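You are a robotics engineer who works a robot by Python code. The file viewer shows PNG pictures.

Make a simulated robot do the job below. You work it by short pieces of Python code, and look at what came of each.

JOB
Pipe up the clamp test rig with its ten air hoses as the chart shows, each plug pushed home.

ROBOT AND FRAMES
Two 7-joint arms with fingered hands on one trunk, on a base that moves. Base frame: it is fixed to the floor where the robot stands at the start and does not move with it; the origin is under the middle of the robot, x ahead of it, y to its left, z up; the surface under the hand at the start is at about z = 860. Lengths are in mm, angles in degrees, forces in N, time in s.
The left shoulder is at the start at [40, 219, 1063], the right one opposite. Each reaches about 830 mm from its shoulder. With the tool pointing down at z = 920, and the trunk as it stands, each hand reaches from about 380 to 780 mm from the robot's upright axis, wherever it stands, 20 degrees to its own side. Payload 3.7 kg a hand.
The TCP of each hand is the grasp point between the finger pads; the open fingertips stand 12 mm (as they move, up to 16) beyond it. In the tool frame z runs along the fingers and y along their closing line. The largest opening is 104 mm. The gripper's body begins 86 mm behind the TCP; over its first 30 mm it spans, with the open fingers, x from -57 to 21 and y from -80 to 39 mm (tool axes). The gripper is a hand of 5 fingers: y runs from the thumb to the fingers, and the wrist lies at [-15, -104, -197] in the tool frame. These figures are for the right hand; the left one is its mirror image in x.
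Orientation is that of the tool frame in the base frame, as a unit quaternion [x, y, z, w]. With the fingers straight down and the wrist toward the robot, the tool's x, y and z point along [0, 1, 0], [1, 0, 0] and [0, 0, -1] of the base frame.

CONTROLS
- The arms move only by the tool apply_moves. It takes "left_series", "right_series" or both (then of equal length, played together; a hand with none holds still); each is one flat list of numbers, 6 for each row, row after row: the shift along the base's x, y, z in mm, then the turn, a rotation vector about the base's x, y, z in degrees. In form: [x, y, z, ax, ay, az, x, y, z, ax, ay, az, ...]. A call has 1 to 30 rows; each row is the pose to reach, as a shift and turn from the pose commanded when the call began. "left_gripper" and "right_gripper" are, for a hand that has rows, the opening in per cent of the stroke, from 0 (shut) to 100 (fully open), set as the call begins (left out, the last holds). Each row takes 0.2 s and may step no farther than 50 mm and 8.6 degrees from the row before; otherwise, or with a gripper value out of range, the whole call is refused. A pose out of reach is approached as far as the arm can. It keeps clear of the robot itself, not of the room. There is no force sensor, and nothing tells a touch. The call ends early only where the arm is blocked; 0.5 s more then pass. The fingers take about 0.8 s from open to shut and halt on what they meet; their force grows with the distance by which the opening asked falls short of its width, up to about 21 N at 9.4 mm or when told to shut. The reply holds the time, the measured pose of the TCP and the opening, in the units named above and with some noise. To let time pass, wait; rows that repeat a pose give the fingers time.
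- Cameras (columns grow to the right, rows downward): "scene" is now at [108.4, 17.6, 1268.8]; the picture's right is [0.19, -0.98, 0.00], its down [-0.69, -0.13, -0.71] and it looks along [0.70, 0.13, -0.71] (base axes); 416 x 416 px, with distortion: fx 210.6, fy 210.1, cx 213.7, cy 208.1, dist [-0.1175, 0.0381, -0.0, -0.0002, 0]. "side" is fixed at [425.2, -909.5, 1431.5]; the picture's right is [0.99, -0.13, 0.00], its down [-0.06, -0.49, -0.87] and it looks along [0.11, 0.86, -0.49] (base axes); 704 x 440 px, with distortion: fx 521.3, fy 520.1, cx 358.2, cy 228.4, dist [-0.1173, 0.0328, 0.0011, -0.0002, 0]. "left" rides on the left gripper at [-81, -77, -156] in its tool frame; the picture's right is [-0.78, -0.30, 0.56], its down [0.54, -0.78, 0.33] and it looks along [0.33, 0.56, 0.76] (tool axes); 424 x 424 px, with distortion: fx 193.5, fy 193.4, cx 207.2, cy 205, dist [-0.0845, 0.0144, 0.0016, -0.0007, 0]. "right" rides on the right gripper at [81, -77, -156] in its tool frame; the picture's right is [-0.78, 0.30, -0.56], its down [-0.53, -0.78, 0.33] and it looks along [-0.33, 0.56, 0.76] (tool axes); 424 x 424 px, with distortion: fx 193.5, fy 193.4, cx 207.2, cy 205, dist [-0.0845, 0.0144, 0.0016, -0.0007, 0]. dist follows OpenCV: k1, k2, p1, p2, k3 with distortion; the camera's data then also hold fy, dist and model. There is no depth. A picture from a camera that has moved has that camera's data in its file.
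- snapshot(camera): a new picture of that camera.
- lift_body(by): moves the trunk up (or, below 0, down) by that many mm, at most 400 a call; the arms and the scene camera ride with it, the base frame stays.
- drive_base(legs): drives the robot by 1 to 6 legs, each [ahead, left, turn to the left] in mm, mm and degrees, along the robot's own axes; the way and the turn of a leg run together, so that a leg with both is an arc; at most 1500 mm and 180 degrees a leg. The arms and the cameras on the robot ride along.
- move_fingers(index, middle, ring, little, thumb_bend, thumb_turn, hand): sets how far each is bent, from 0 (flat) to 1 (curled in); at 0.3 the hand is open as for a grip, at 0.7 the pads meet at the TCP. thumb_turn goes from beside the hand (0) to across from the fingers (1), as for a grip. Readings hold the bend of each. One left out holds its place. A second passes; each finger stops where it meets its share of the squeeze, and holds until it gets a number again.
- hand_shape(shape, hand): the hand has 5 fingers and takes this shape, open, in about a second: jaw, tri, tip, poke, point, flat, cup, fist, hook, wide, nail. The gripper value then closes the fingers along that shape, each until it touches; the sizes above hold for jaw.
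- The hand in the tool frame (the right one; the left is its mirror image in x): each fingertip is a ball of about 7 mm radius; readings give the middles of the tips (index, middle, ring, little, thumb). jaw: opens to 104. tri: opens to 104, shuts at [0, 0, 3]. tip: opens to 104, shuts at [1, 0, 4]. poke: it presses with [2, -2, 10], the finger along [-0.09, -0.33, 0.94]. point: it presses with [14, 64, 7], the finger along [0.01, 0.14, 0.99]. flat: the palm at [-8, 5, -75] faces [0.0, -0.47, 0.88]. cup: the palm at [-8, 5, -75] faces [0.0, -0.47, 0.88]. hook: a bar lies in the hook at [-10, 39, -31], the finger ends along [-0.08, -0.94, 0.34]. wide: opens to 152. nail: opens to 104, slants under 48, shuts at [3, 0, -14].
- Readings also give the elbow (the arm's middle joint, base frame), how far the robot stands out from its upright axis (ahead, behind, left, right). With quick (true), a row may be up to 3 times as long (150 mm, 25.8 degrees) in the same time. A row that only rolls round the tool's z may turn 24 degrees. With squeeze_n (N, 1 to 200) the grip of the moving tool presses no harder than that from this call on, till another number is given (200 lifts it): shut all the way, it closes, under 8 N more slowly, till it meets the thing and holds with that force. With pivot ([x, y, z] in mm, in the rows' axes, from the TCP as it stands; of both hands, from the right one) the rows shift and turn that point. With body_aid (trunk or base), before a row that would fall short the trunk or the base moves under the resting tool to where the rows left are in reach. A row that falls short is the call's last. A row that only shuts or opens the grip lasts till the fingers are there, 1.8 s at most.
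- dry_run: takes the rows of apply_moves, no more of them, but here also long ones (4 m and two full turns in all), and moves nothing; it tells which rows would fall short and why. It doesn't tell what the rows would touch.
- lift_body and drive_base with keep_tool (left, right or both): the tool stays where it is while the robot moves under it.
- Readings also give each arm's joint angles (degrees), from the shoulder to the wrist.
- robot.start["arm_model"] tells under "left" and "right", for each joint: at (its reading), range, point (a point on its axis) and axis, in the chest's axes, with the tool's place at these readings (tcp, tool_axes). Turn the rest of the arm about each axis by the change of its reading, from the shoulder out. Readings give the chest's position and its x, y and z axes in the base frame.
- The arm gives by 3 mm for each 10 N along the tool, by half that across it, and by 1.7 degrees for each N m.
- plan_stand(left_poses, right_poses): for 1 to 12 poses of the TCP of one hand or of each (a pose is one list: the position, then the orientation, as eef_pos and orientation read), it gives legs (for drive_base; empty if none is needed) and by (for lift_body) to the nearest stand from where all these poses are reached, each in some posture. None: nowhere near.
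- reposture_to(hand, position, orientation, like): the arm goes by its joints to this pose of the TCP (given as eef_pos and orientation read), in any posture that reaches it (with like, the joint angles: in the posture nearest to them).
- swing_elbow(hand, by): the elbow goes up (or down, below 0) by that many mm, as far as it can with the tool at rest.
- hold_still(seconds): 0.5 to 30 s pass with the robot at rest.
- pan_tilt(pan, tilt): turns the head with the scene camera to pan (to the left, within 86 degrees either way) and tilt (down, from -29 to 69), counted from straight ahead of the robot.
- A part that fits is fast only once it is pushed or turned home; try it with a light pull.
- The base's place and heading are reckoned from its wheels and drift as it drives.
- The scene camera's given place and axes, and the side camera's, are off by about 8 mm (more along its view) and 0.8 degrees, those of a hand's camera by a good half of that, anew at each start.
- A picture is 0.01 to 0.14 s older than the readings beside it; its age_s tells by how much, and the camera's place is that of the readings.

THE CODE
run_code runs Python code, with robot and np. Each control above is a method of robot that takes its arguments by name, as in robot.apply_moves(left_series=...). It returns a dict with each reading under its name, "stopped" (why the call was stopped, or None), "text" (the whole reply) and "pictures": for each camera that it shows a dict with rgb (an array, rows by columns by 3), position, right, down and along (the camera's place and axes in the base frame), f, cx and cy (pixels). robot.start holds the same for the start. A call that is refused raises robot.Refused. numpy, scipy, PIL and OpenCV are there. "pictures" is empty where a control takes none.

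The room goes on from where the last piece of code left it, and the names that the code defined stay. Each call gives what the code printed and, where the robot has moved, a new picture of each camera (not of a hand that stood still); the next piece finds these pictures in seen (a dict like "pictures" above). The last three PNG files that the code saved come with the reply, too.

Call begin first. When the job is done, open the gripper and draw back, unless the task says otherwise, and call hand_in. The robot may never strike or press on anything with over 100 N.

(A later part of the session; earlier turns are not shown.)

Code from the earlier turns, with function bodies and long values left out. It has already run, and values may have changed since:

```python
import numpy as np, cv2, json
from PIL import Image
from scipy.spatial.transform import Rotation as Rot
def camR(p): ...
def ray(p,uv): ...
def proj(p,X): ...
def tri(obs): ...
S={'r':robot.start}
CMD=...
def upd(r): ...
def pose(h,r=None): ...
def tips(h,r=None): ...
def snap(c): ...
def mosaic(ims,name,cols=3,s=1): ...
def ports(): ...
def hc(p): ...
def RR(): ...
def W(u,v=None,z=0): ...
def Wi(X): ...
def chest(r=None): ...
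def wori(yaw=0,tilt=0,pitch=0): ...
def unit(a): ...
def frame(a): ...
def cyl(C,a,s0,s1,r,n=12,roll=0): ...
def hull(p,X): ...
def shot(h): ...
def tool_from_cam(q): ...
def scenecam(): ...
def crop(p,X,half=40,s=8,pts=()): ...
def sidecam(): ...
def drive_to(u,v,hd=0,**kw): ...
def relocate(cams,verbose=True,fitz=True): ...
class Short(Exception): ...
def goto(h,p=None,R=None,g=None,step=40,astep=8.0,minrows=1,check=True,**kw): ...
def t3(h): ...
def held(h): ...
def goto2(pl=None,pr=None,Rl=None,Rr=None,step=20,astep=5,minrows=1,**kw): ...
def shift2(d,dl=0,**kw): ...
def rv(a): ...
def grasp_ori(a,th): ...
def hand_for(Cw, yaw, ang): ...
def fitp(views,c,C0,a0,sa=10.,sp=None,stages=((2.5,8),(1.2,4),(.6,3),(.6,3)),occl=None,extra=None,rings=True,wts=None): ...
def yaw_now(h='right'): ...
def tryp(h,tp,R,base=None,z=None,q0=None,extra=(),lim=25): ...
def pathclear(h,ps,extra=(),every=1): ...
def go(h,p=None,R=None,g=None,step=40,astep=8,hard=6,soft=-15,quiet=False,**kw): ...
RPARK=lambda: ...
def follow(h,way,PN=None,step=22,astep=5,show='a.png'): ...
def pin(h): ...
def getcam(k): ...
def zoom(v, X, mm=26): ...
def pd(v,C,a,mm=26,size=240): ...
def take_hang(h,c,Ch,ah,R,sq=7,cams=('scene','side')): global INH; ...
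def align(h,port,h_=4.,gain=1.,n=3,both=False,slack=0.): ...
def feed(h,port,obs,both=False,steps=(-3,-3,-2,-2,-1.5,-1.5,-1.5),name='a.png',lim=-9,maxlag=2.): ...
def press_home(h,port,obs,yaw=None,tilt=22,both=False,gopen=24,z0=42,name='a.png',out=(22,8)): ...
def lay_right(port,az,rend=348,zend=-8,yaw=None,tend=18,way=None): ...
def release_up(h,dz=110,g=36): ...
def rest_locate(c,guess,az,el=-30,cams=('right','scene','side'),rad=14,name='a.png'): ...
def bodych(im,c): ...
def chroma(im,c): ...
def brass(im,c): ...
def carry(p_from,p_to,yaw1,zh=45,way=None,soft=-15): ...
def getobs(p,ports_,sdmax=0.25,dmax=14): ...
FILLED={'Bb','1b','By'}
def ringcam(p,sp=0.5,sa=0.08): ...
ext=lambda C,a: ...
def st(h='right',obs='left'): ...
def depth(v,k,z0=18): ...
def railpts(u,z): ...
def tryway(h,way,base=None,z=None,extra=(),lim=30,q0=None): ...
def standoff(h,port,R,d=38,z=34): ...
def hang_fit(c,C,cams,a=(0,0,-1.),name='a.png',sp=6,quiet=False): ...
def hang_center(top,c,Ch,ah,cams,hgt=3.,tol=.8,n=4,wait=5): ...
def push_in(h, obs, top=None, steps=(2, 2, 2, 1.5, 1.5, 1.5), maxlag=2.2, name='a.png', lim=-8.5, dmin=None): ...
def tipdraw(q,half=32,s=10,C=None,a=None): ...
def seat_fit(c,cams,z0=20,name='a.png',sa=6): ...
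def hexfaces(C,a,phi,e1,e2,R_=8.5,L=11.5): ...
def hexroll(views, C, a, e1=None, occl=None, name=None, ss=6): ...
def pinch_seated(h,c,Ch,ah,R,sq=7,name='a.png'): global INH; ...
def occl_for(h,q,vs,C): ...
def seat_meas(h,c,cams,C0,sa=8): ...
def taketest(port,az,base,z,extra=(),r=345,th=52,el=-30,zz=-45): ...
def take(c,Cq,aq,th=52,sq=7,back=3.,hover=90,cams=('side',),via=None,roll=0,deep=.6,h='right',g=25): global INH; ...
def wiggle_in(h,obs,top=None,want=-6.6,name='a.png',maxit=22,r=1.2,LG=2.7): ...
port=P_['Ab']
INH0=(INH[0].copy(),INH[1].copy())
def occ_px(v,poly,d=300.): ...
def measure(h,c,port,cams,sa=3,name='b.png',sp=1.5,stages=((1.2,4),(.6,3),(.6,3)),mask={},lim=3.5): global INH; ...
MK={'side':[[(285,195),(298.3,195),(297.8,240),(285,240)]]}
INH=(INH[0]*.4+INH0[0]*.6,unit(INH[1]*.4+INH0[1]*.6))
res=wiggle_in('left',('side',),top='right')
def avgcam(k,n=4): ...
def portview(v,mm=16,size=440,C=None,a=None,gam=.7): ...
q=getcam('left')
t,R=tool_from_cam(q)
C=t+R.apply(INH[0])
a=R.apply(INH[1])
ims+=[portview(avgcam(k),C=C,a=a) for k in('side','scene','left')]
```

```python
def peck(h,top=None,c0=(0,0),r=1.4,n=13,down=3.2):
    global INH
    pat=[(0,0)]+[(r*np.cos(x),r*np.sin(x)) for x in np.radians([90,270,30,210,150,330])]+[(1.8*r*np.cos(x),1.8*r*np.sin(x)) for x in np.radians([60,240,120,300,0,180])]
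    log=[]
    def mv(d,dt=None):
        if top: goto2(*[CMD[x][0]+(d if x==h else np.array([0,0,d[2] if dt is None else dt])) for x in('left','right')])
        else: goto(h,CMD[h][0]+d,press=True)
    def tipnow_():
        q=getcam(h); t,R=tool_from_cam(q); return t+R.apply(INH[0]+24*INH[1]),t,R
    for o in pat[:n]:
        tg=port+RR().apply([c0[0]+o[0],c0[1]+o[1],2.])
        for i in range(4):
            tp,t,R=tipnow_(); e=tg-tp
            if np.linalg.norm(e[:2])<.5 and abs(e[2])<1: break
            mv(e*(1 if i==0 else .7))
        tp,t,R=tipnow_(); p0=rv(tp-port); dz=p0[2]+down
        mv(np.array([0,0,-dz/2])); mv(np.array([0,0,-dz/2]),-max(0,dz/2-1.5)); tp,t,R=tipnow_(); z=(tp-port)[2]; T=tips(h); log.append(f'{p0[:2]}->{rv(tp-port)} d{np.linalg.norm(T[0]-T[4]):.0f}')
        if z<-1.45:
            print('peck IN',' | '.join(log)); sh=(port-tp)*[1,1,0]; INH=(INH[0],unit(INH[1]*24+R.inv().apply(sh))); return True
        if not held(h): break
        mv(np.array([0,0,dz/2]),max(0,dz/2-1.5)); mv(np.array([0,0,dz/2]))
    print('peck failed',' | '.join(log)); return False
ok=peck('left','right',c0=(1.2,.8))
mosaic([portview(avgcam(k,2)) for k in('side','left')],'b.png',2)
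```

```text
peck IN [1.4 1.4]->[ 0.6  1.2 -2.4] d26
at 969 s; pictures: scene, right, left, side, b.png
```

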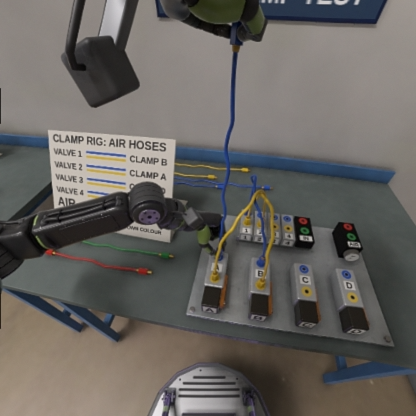

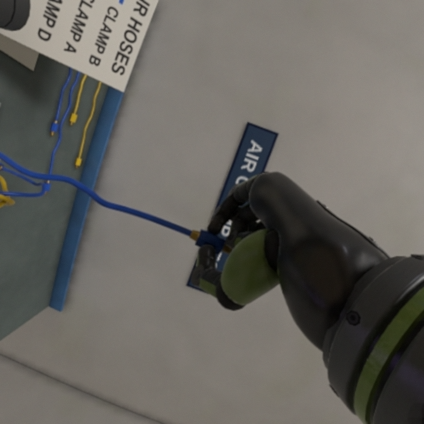

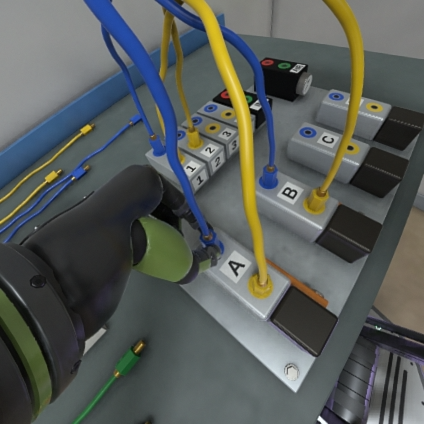

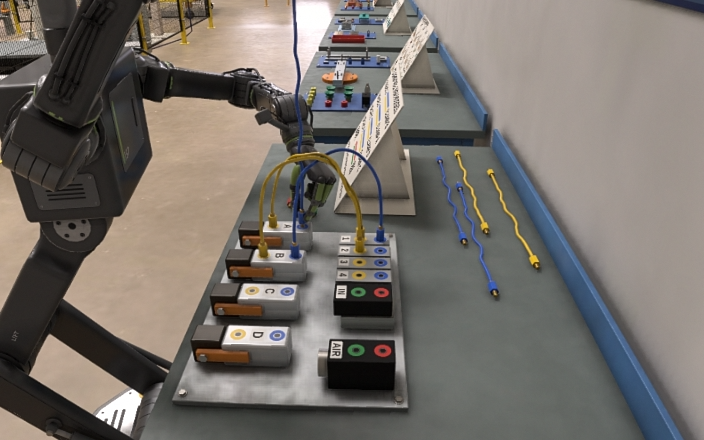

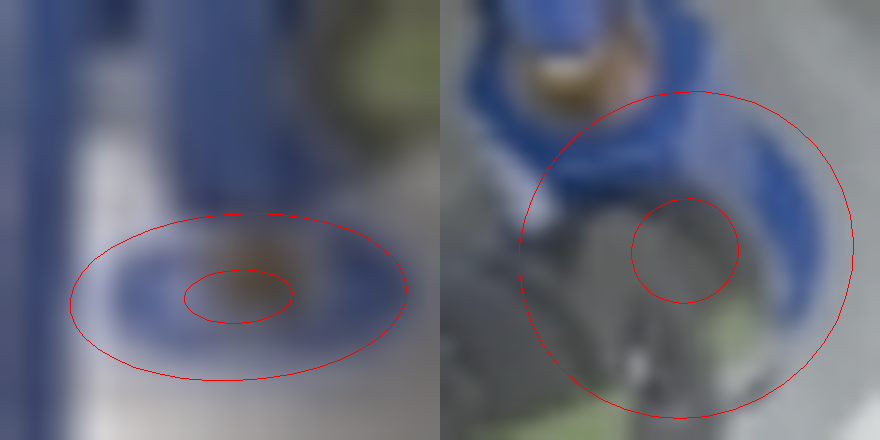

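```python
port0=port.copy(); port=port0+RR().apply([.8,1.1,0])
res=wiggle_in('left',('side',),top='right',name='b.png'); print(res)
if res[0]<-5.5: press_home('left',port,'side',both=True)
port=port0
```

```text
in: [-0.2  0.1 -3.8] l0.7 d25.8 | [ 0.5 -0.1 -4.7] l1.8 d24.1 | [-0.   0.2 -6.1] l1.3 d25.2 | [ 0.2  0.3 -6.7] l2.0 d23.6
(-6.7, 2.0, 23.6)
press [(42.2, 3.3), (41.0, 5.1), (39.6, 6.7), (39.0, 8.2), (36.6, 7.7), (35.9, 9.0), (35.3, 10.4)] op 0.0 i [-2.6  4.6  4.5] m [  8.7  -2.8 -54.4] t [ -1.1 -12.4   3.4]
at 986 s; pictures: scene, right, left, side, b.png, a.png
```

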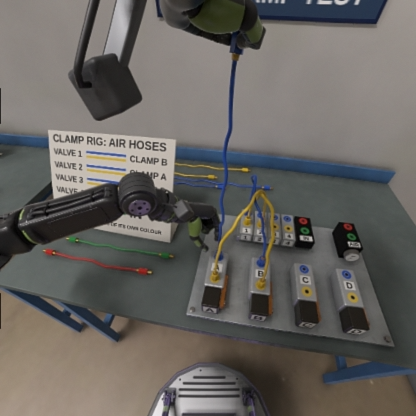

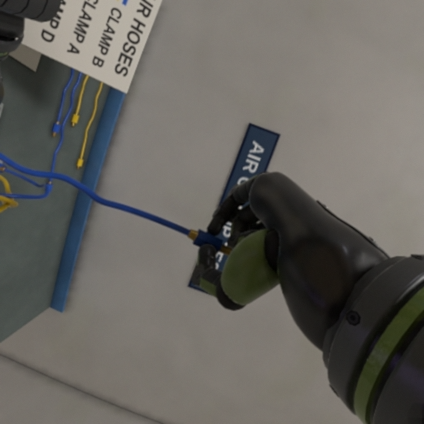

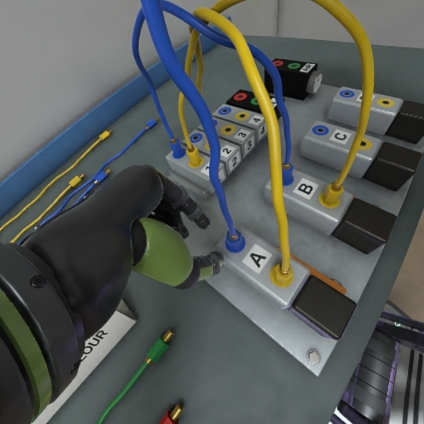

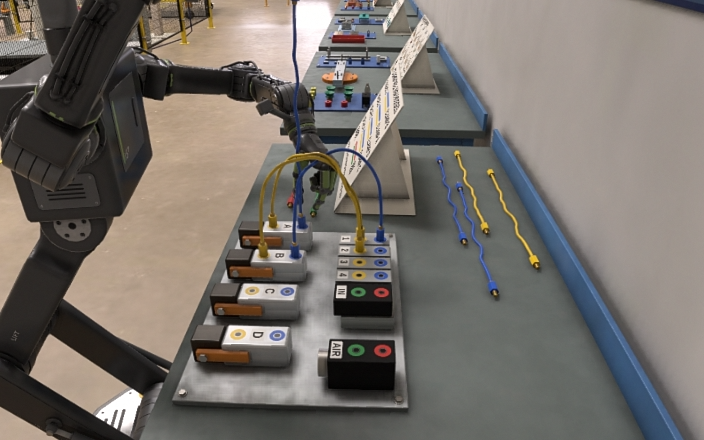

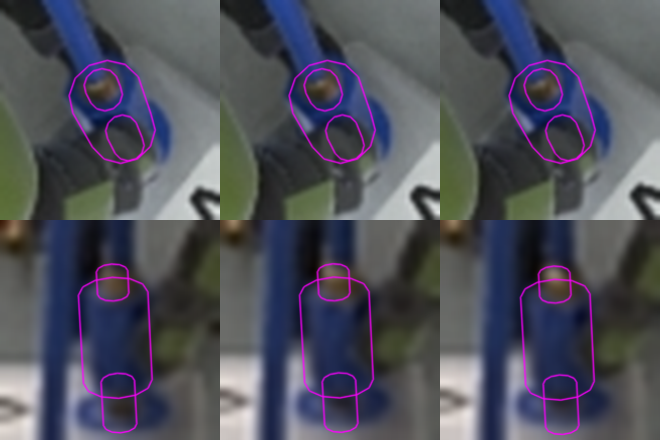

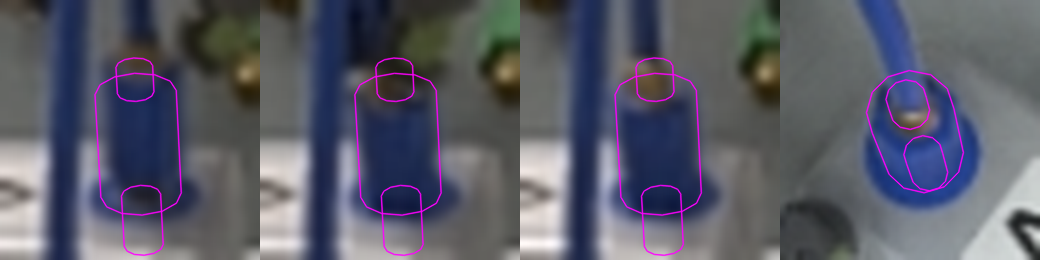

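```python
FILLED.add('Ab'); print(t3('right'))
go('left',CMD['left'][0]+RR().apply([-10,60,70])); go('left',W(-260,290,240),wori(-15,-25))
way=lay_right(port,-36,rend=343)
b=(-510,-40,10); tryway('right',way[-3:],b,1165); print(taketest(port,-36,b,1165,r=355,el=-25,zz=-52))
follow('right',way[:1],show=None)
drive_to(*b,keep_tool='right'); print(t3('right'),Wi(pin('right')),chest()[0])
relocate([scenecam(),hc(shot('left')),sidecam()])
follow('right',way[1:])
```

```text
op 10.1 i [  3.1  11.  -13.7] m [ -7.7  -3.1 -56.4] t [  2.9 -13.8 -14.5]
(107, -130, 88, 54, 5) clear [89, 44, -84, 76, 101, -60, -14]
(115, -135, 23, 54, 15) clear [80, 41, -82, 63, 111, -60, -25]
(118, -138, -20, 54, 18) clear [75, 38, -80, 56, 115, -59, -32]
blk:cam37 table:thumb40 j4=91
24.8 
base [-513.9  -43.9    9.9]
op 10.1 i [  3.1  11.  -13.7] m [ -7.7  -3.1 -56.4] t [  2.9 -13.8 -14.5] [-103.6   22.6  411. ] [  76.   -31.6 1173. ]
relocate [10, 1, 13] [-0.8  0.3 -0.1  0.1] 5.9
relocate [10, 1, 13] [ 0. -0. -0. -0.] 5.8
24.8 24.8 24.1 24.1 24.1 24.1 24.9
at 1003 s; pictures: scene, right, left, side, a.png
```

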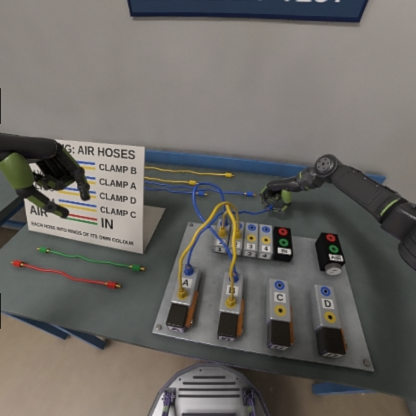

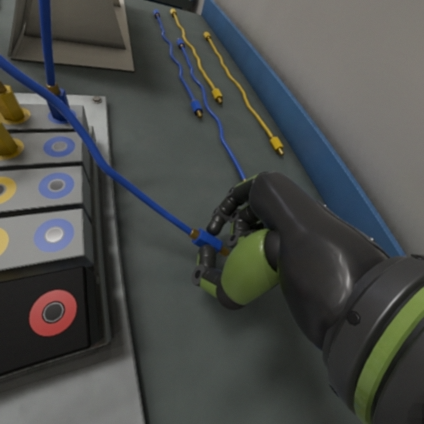

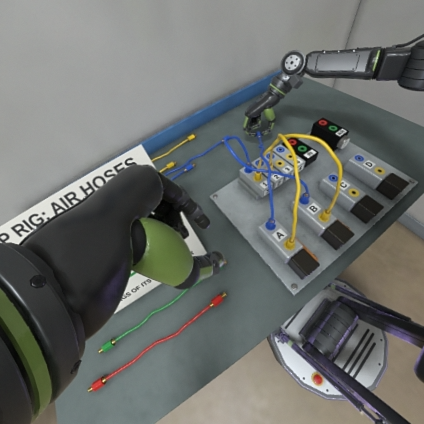

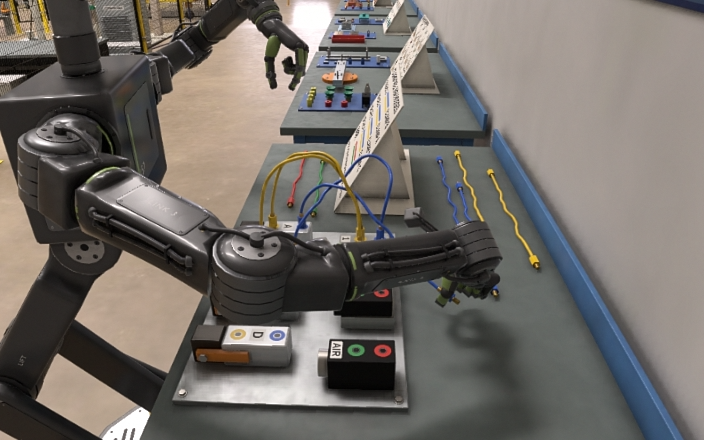

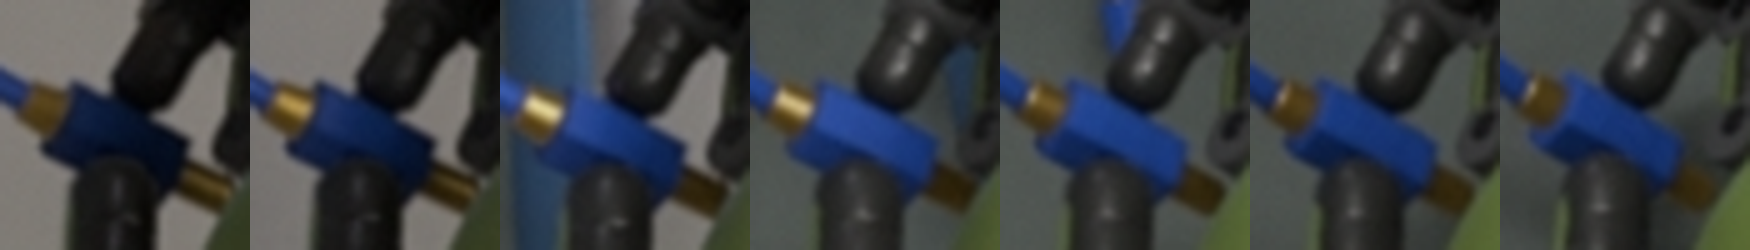

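```python
a=crop(getcam('scene'),W(-70,0,90),60,7); b=crop(getcam('left'),W(-70,0,90),70,6); c=crop(getcam('side'),W(-70,0,90),70,6)
mosaic([a,b],'a.png',2); Image.fromarray(c).save('b.png')
```

```text
at 1003 s; pictures: a.png, b.png
```

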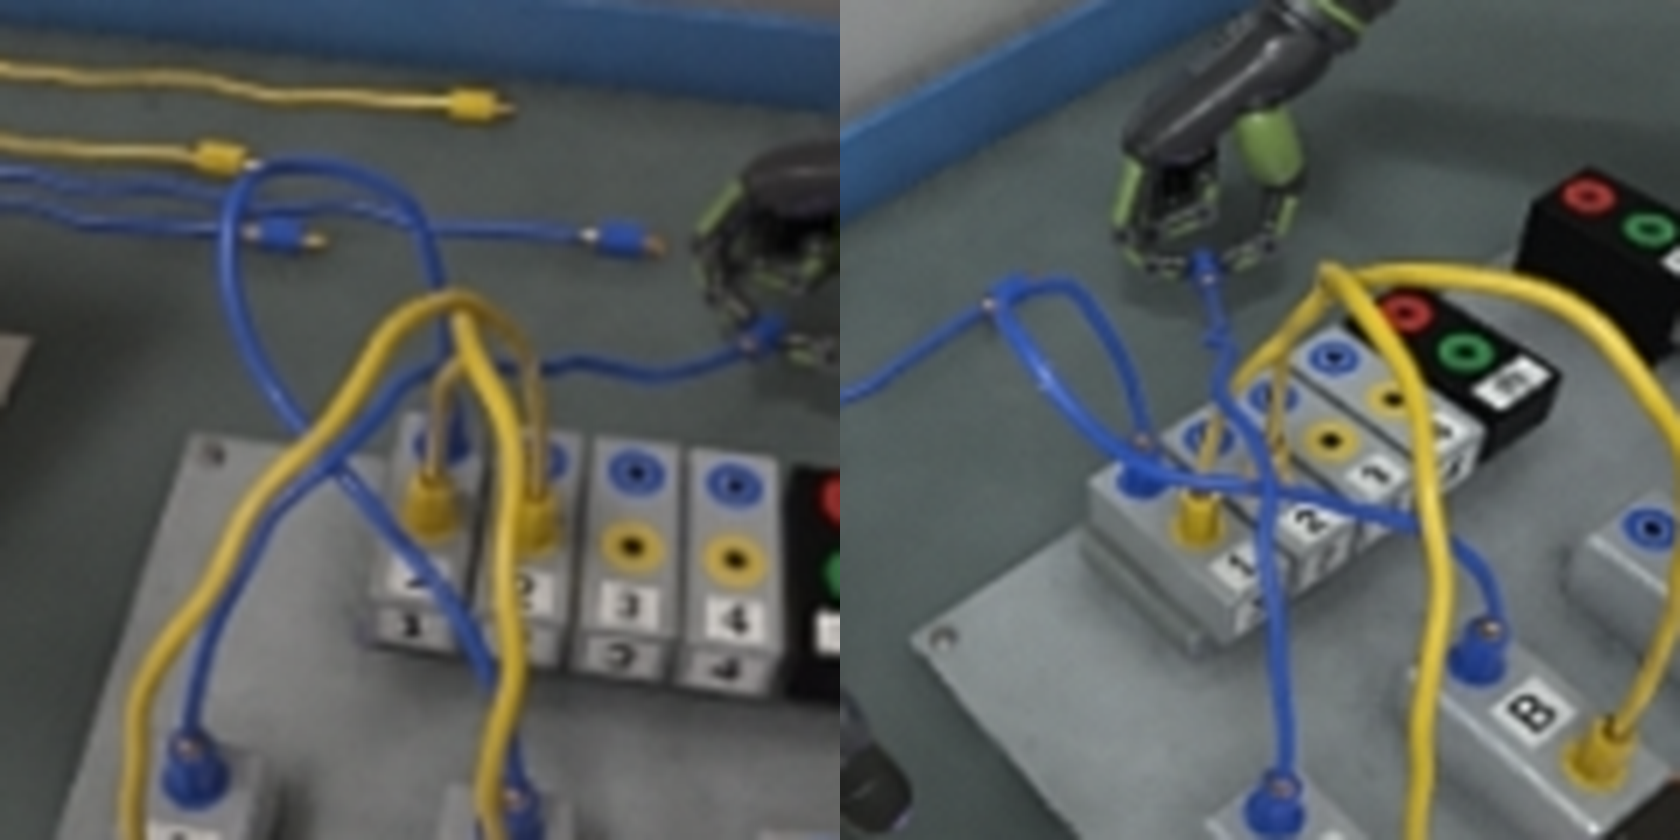

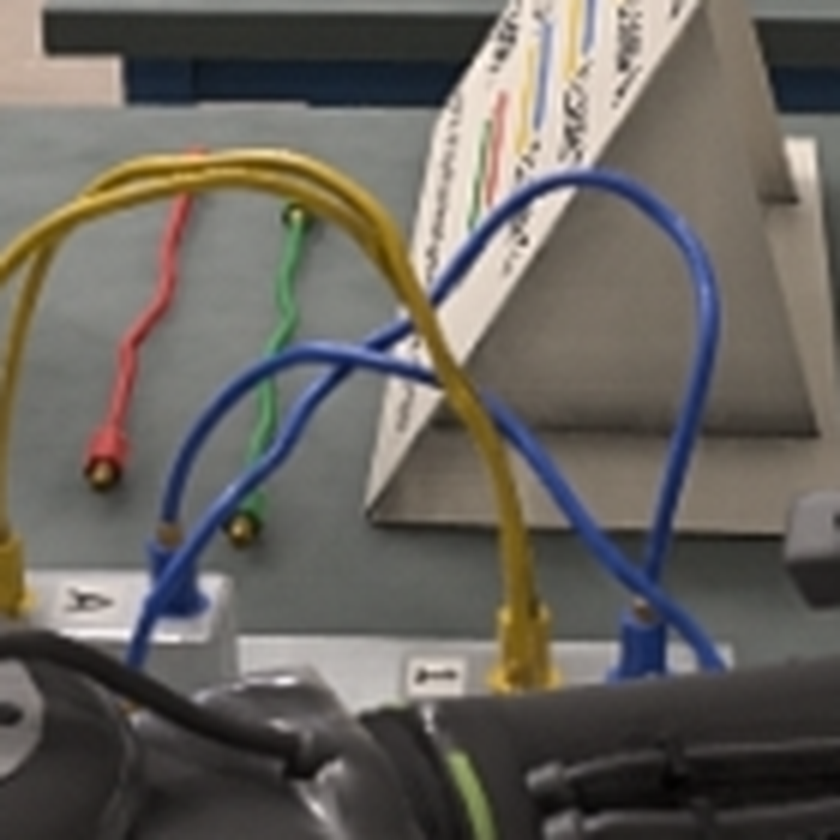

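```python
release_up('right')
upd(robot.hand_shape(shape='tip',hand='right')); goto('right',g=25,minrows=3)
go('right',W(130,-165,70),wori(50,-15))
go('left',W(-80,150,190),wori(-40,-5,15),g=15)
mosaic([crop(getcam(v),W(130,-145,-45),40,4) for v in ('right','scene','side','left')],'b.png',4)
Cq,aq,vs=rest_locate('b',W(128,-143,-50),-36,el=-25,cams=('right','scene','side'),rad=8)
ph=hexroll(vs,Cq,aq,e1=np.cross([0,0,1],aq),name='c.png')
```

```text
rest [-127.1 -141.5  288.8] (np.float64(11.5), np.float64(-21.1)) [148.3 113.9 137.7] 0.462
flat at 27.0 [(27.0, 10.2), (15.0, 0.8), (15.0, 1.9)]
at 1013 s; pictures: scene, right, left, side, b.png, a.png, c.png
```

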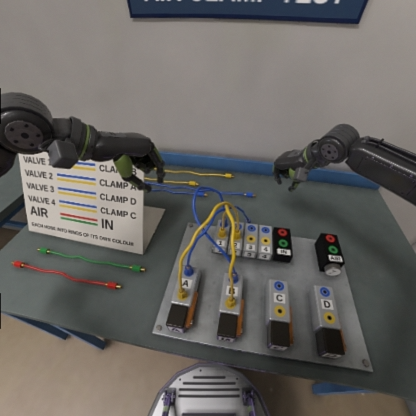

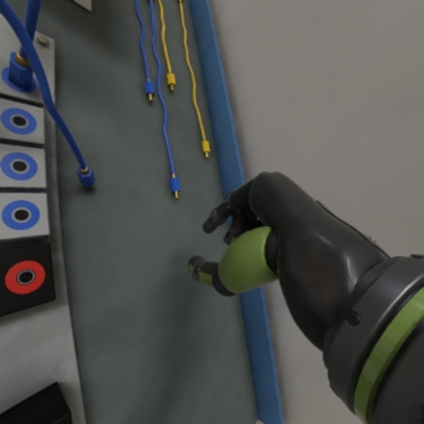

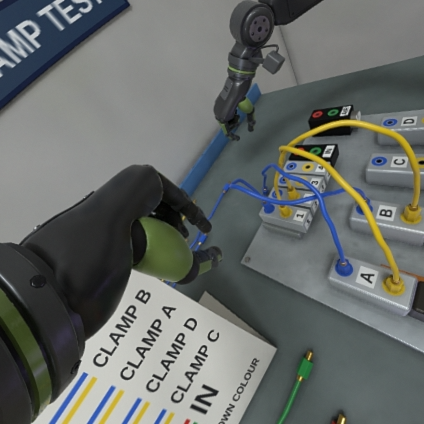

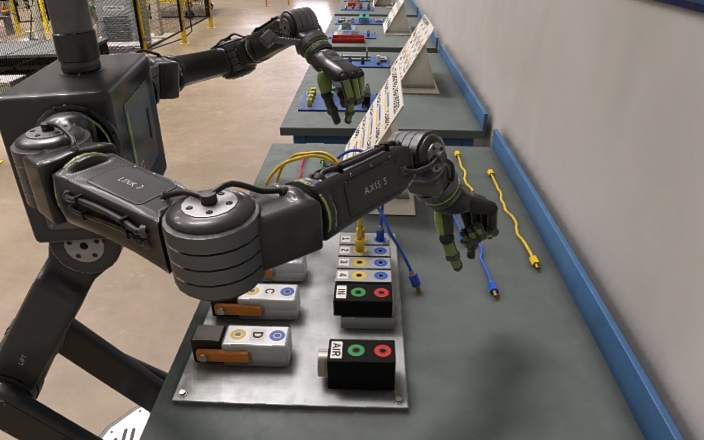

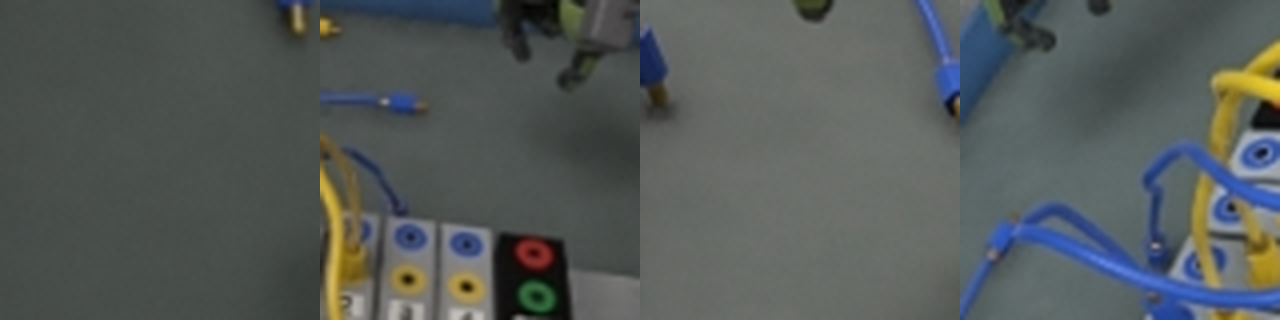

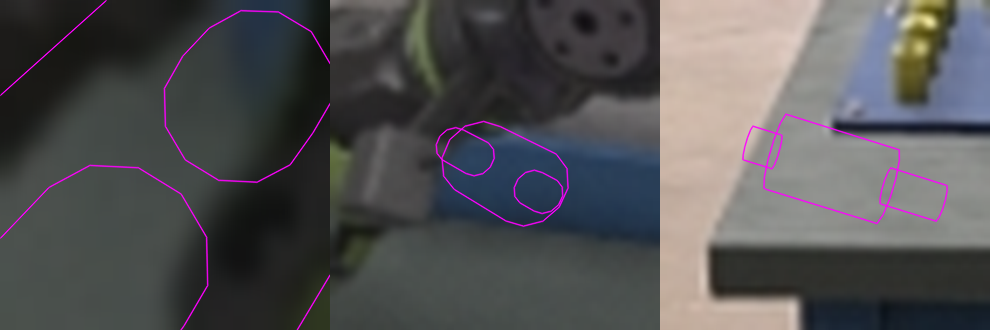

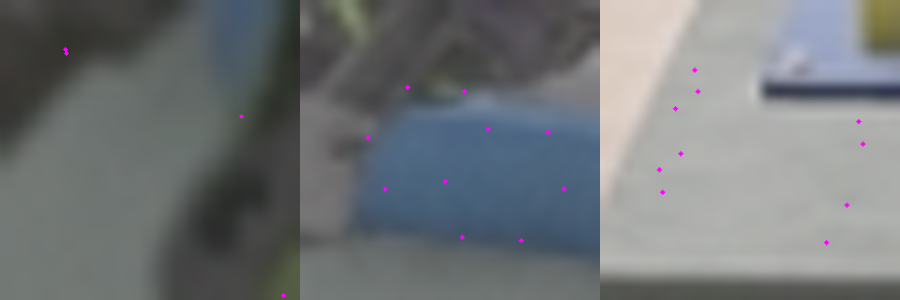

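```python
vr=getcam('right'); vd=getcam('side')
X,e=tri([(vr,(87,179)),(vd,(415,281))]); print(Wi(X),e)
Cq,aq,vs=rest_locate('b',X,-45,el=-55,cams=('right','side'),rad=5)
ph=hexroll(vs,Cq,aq,e1=np.cross([0,0,1],aq),name='b.png')
```

```text
[ 65.1 -74.9 -43.8] [0.3 0.3]
rest [ 64.3 -70.7 -44.1] (np.float64(-18.6), np.float64(-64.9)) [0.6 0.6] 0.135
flat at 27.0 [(24.0, 13.7), (-27.0, 5.2)]
at 1013 s; pictures: a.png, b.png
```

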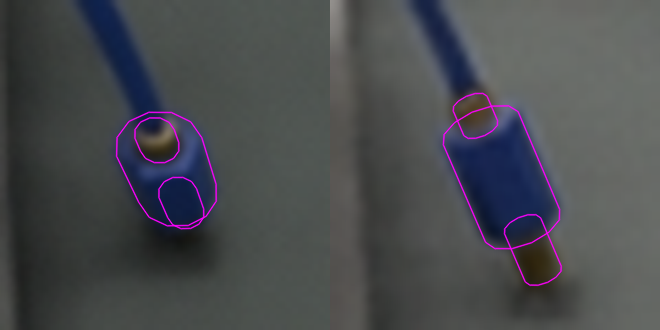

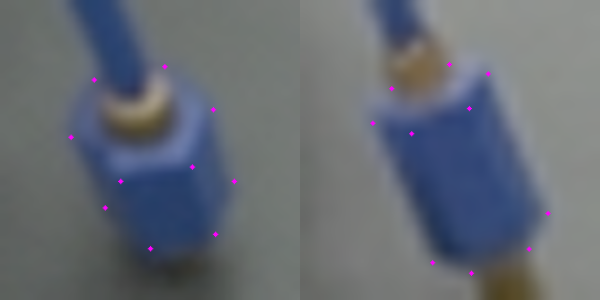

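```python
R=Rot.from_rotvec(-aq*np.radians(-31))*grasp_ori(aq,52); print(tryp('right',Cq-3*aq-R.apply([1,0,3.5]),R,lim=40,q0=S['r']['right_joint angles']), rv(R.apply([0,1,0])), rv(R.apply([0,0,1])))
go('left',W(-40,135,150),wori(-45,0,22),g=15)
take('b',Cq,aq,th=52,cams=(vs[1],),roll=-31,g=25,back=3,hover=70,sq=8)
```

```text
blk:thumb8 j4=89 [0.7 0.7 0.2] [-0.   0.3 -0.9]
refit [ 0.6  1.7 -0.4] (np.float64(-14.4), np.float64(-66.4)) 0.163 6
resid (tool) [-0.9 -0.1 -0.6]
op 12.7 i [ 0.9 13.   3.7] m [ -8.2  -2.7 -56.7] t [ -0.7 -12.7   3.1]
op 12.7 i [ 0.9 13.   3.7] m [ -7.6  -1.8 -59.3] t [ -0.7 -12.7   3.1]
INH (array([-1.8,  0.2,  5.5]), array([-0.6,  0. ,  0.8]))
at 1021 s; pictures: scene, right, left, side, a.png
```

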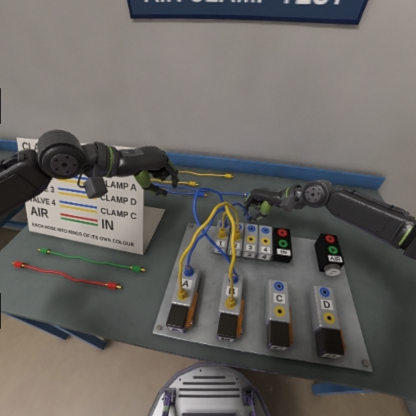

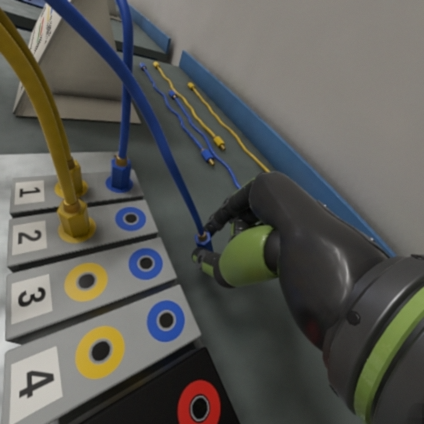

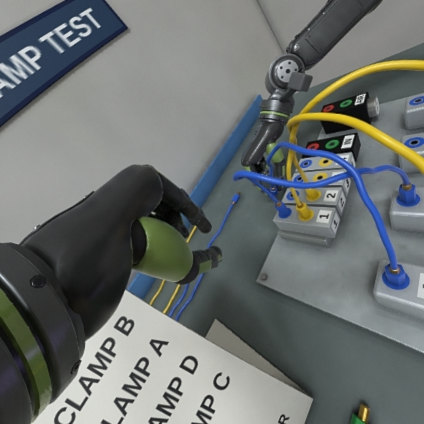

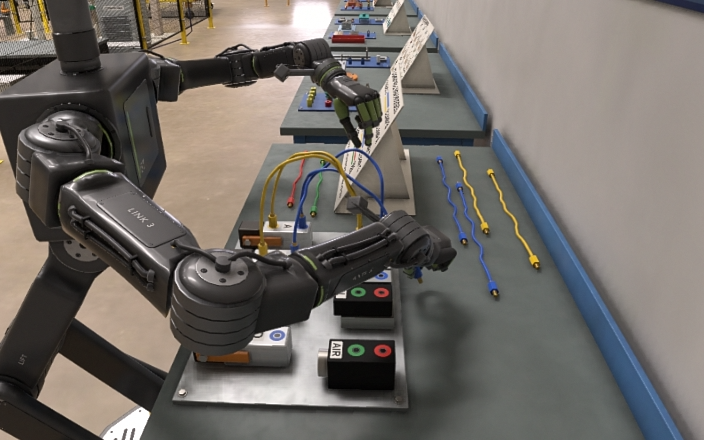

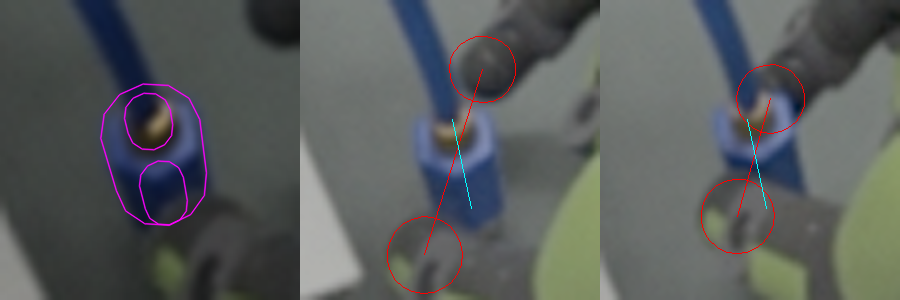

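```python
P_=ports(); port=P_['2b']
def place(way,soft=-40):
    for (u,v,z,yaw,ang) in way:
        tp,R=hand_for(W(u,v,z),yaw,ang); go('right',tp,R,step=20,astep=5,soft=soft); T=tips('right'); print(round(np.linalg.norm(T[0]-T[4]),1),end=' ')
        if not held('right'): raise Short('LOST')
    print()
t,R=pose('right'); print(Wi(t+R.apply(INH[0])),yaw_now())
place([(60,-68,45,47,160),(30,-55,70,50,170),(0,-40,55,52,180)])
go('left',W(0,122,65),wori(-45,0,22))
print(align('right',port,12,0)); INH0=(INH[0].copy(),INH[1].copy())
measure('right','b',port,('left','right'),sa=4,sp=2,stages=((1.5,5),(1.,4),(.6,3),(.6,3)))
Image.fromarray(crop(getcam('left'),port+[0,0,25],50,7,[port])).save('a.png')
```

```text
[ 65.3 -69.2 -25.5] 46.75817012433574
25.8 25.8 25.0 
[-0.  -0.3  0.1]
REJECTED tip-port [ 1.8 -3.3 12.7] lean [  2.3 -11.8] moved [0.8 1.4 0.2] was tip [-0.   0.4 11.9] e 0.292 [1, 4]
at 1028 s; pictures: scene, right, left, side, b.png, a.png
```

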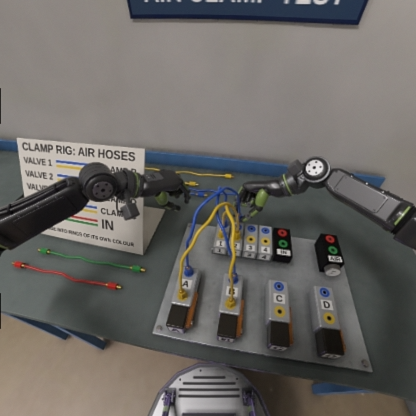

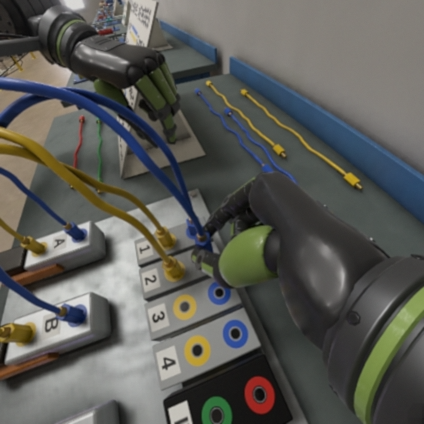

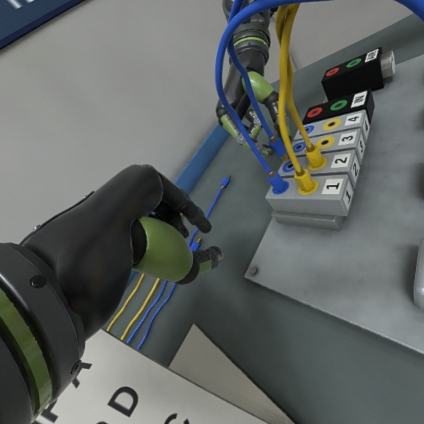

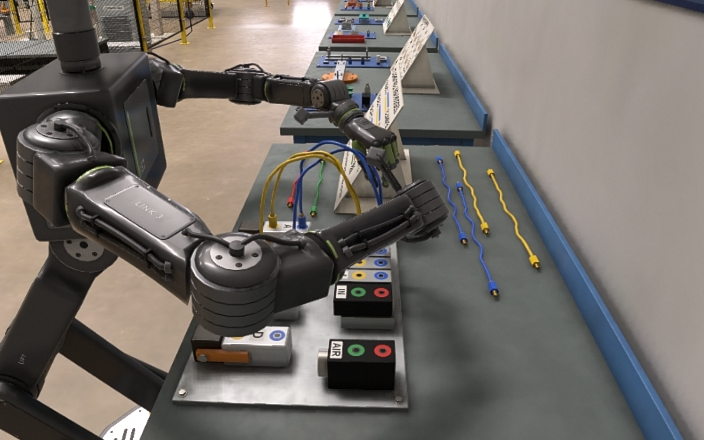

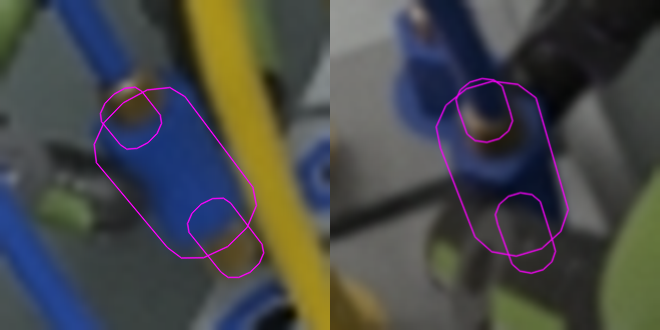

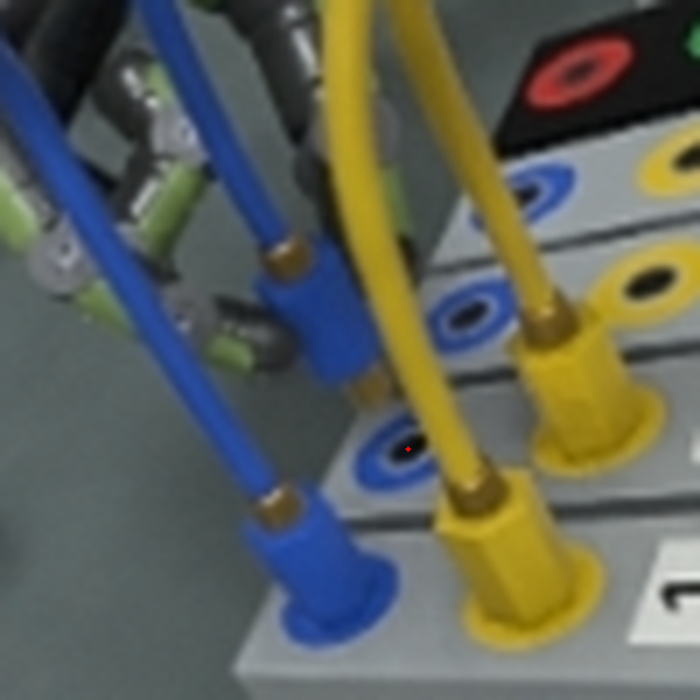

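```python
def filled_masks(C,skip=None):
    M=[]
    for k,p in ports().items():
        if k in FILLED and k!=skip and np.linalg.norm((p-C)[:2])<150: M+=[(k,cyl(p,[0,0,1],0,24,9.5,10)),(k,cyl(p,[0,0,1],24,85,5.5,8))]
    return M
def occl_for(h,q,vs,C,c=None):
    t,R=tool_from_cam(q); T=t+R.apply(q['tips']); occ=[]; M=filled_masks(C)
    for v in vs:
        o=[]; dC=np.linalg.norm(C-v['position'])
        for k,dirn in((0,[0,.6,-.8]),(4,[0,-.42,-.9])):
            if np.linalg.norm(T[k]-v['position'])<dC+6: o.append(cyl(T[k],R.apply(dirn),-8,35,9,8))
        for k,X in M:
            cc=(X-v['position'])@camR(v)
            if cc[:,2].min()<25 or (np.hypot(cc[:,0],cc[:,1])/cc[:,2]).max()>1.7: continue
            if k[-1]==COL or np.linalg.norm((X.mean(0)-v['position'])[:2])<np.linalg.norm((C-v['position'])[:2]): o.append(X)
        occ.append(o)
    return occ
COL='b'
go('left',W(20,120,65),wori(-45,0,22))
measure('right','b',port,('left','right'),sa=3,sp=1.5)
Image.fromarray(crop(getcam('left'),port+[0,0,25],50,5,[port])).save('a.png')
```

```text
near left chart:palmB7
REJECTED tip-port [ 2.6 -3.6 13.9] lean [  4.2 -10.6] moved [0.5 1.3 1.4] was tip [ 0.2 -0.3 12.1] e 0.17 [1, 4]
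at 1030 s; pictures: scene, left, side, b.png, a.png
```

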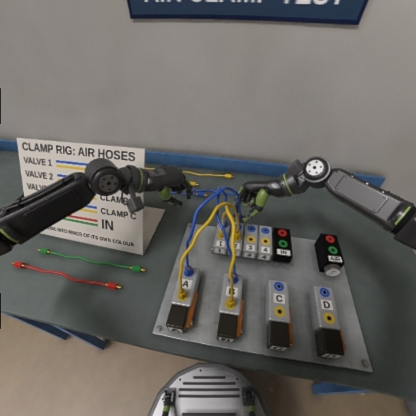

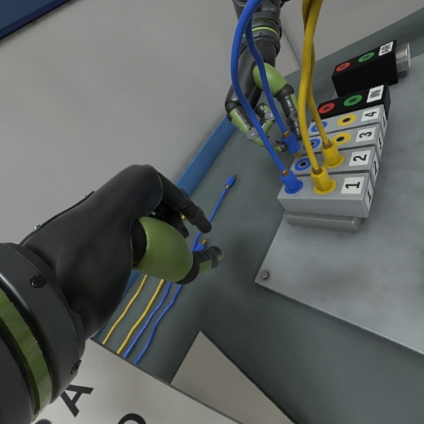

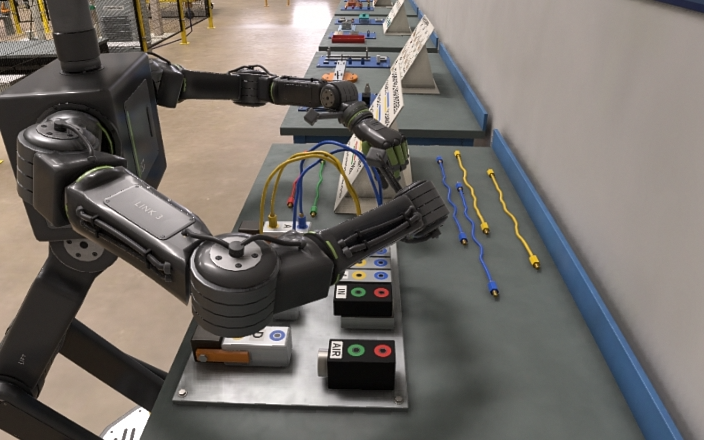

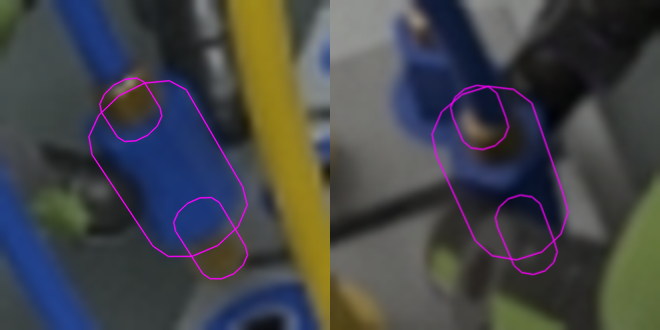

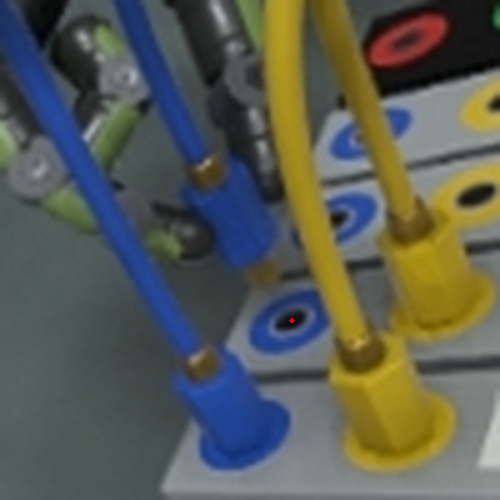

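```python
def wire(v,C,a,mm=27,size=400,gam=.65,col=(255,0,255)):
    hp=int(np.clip(round(mm*v['f']/((C-v['position'])@v['along'])),8,45)); s=size/(2*hp); u=proj(v,C+3*a)[0].astype(int); b=u-hp
    P=np.pad(v['rgb'],((60,60),(60,60),(0,0))); g=np.clip((P[b[1]+60:b[1]+60+2*hp,b[0]+60:b[0]+60+2*hp]/255.)**gam*255,0,255).astype(np.uint8); im=cv2.resize(g,(size,size),interpolation=cv2.INTER_CUBIC).copy()
    f=lambda X:np.round((proj(v,X)-b+.5)*s).astype(np.int32); an=np.linspace(0,2*np.pi,30); e1,e2=frame(a); ci=np.outer(np.cos(an),e1)+np.outer(np.sin(an),e2)
    for s_,r_ in((-17.5,3.8),(-11.5,8.2),(11.5,8.2),(24,4)):
        for x in f(C+s_*a+r_*ci): cv2.circle(im,tuple(x.tolist()),1,col,-1)
    return im
q=getcam('right'); vl=getcam('left'); t,R=tool_from_cam(q); C=t+R.apply(INH[0]); a=R.apply(INH[1])
C1,a1,e=fitp([vl,q],'b',C,a,sa=6,sp=np.array([1.5]*3),occl=occl_for('right',q,[vl,q],C),stages=((1.2,4),(.6,3),(.6,3)))
print(rv(C1+24*a1-port),rv(a1)*57.3,rv(C1-C))
mosaic([wire(vl,C,a),wire(q,C,a),tipdraw(q,25,8,C,a),wire(vl,C1,a1),wire(q,C1,a1),tipdraw(q,25,8,C1,a1)],'a.png',3)
```

```text
[ 2.6 -3.4 14. ] [  4.4 -10.3 -56.2] [0.5 1.3 1.4]
at 1030 s; pictures: a.png
```

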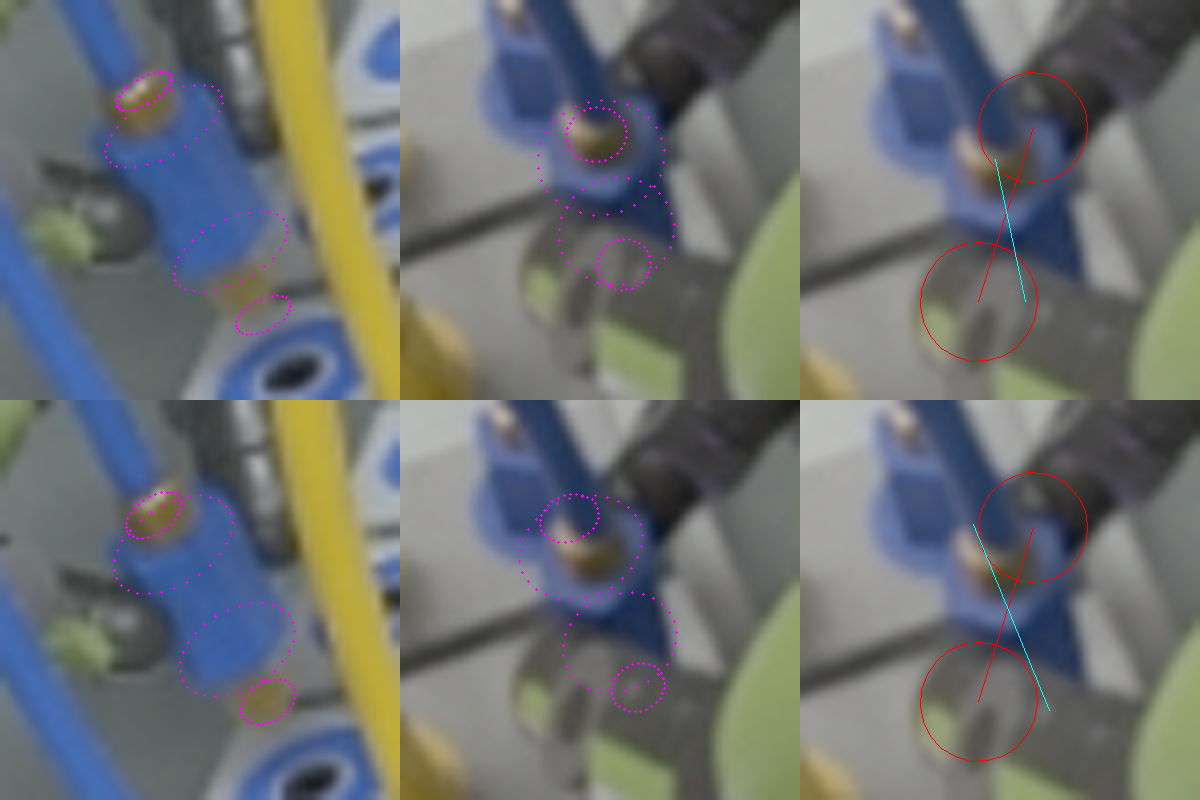

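```python
INH=(R.inv().apply(C+(C1-C)*.35-t),R.inv().apply(unit(a+(a1-a)*.45)))
print(align('right',port,3,1.0))
q=getcam('right'); vl=getcam('left'); t,R=tool_from_cam(q); C=t+R.apply(INH[0]); a=R.apply(INH[1]); print(rv(C+24*a-port))
mosaic([wire(vl,C,a),wire(q,C,a),portview(vl,size=400,C=C,a=a)],'a.png',3)
```

```text
[ 0.  -0.5 -0.1]
[-0.1  0.5  3.1]
at 1032 s; pictures: scene, right, side, a.png
```

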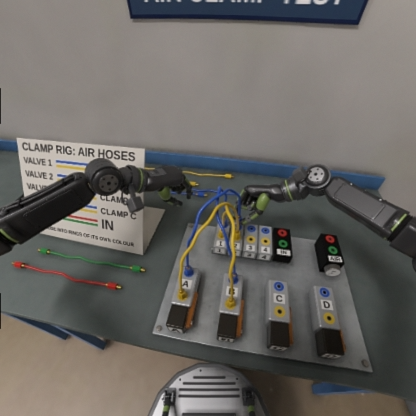

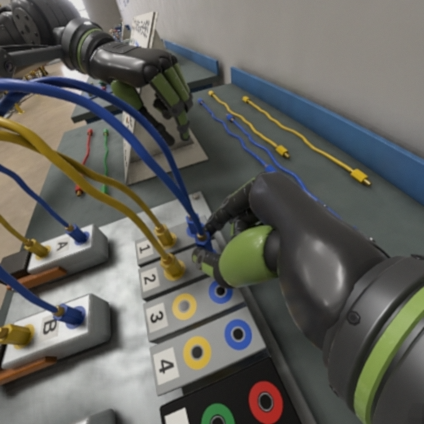

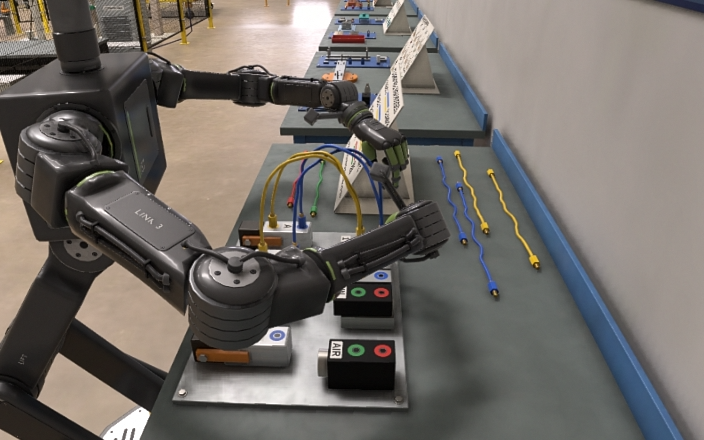

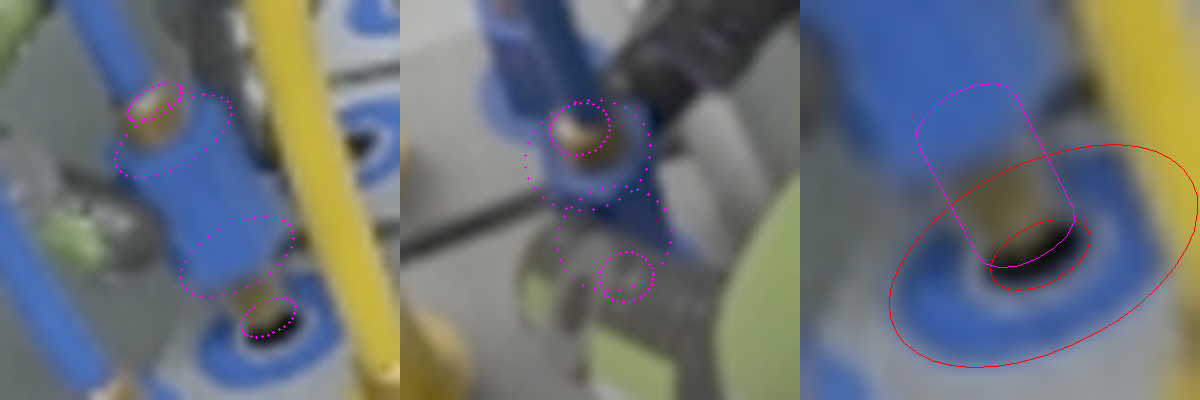

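```python
ok=peck('right',None,c0=(-.8,.7))
Image.fromarray(portview(getcam('left'),size=400)).save('b.png')
if ok: res=wiggle_in('right',('left',)); print(res)
```

```text
peck IN [-1.2  1. ]->[-0.6  1.2 -3.3] d25
in: [ 0.1  0.4 -4.8] l0.5 d25.2 | [-0.4  0.5 -5.8] l1.6 d25.2 | [ 0.4 -0.  -7.4] l1.1 d25.2 | [ 0.4  0.4 -8.1] l2.0 d25.2
(-8.1, 2.0, 25.2)
at 1037 s; pictures: scene, right, side, b.png, a.png
```

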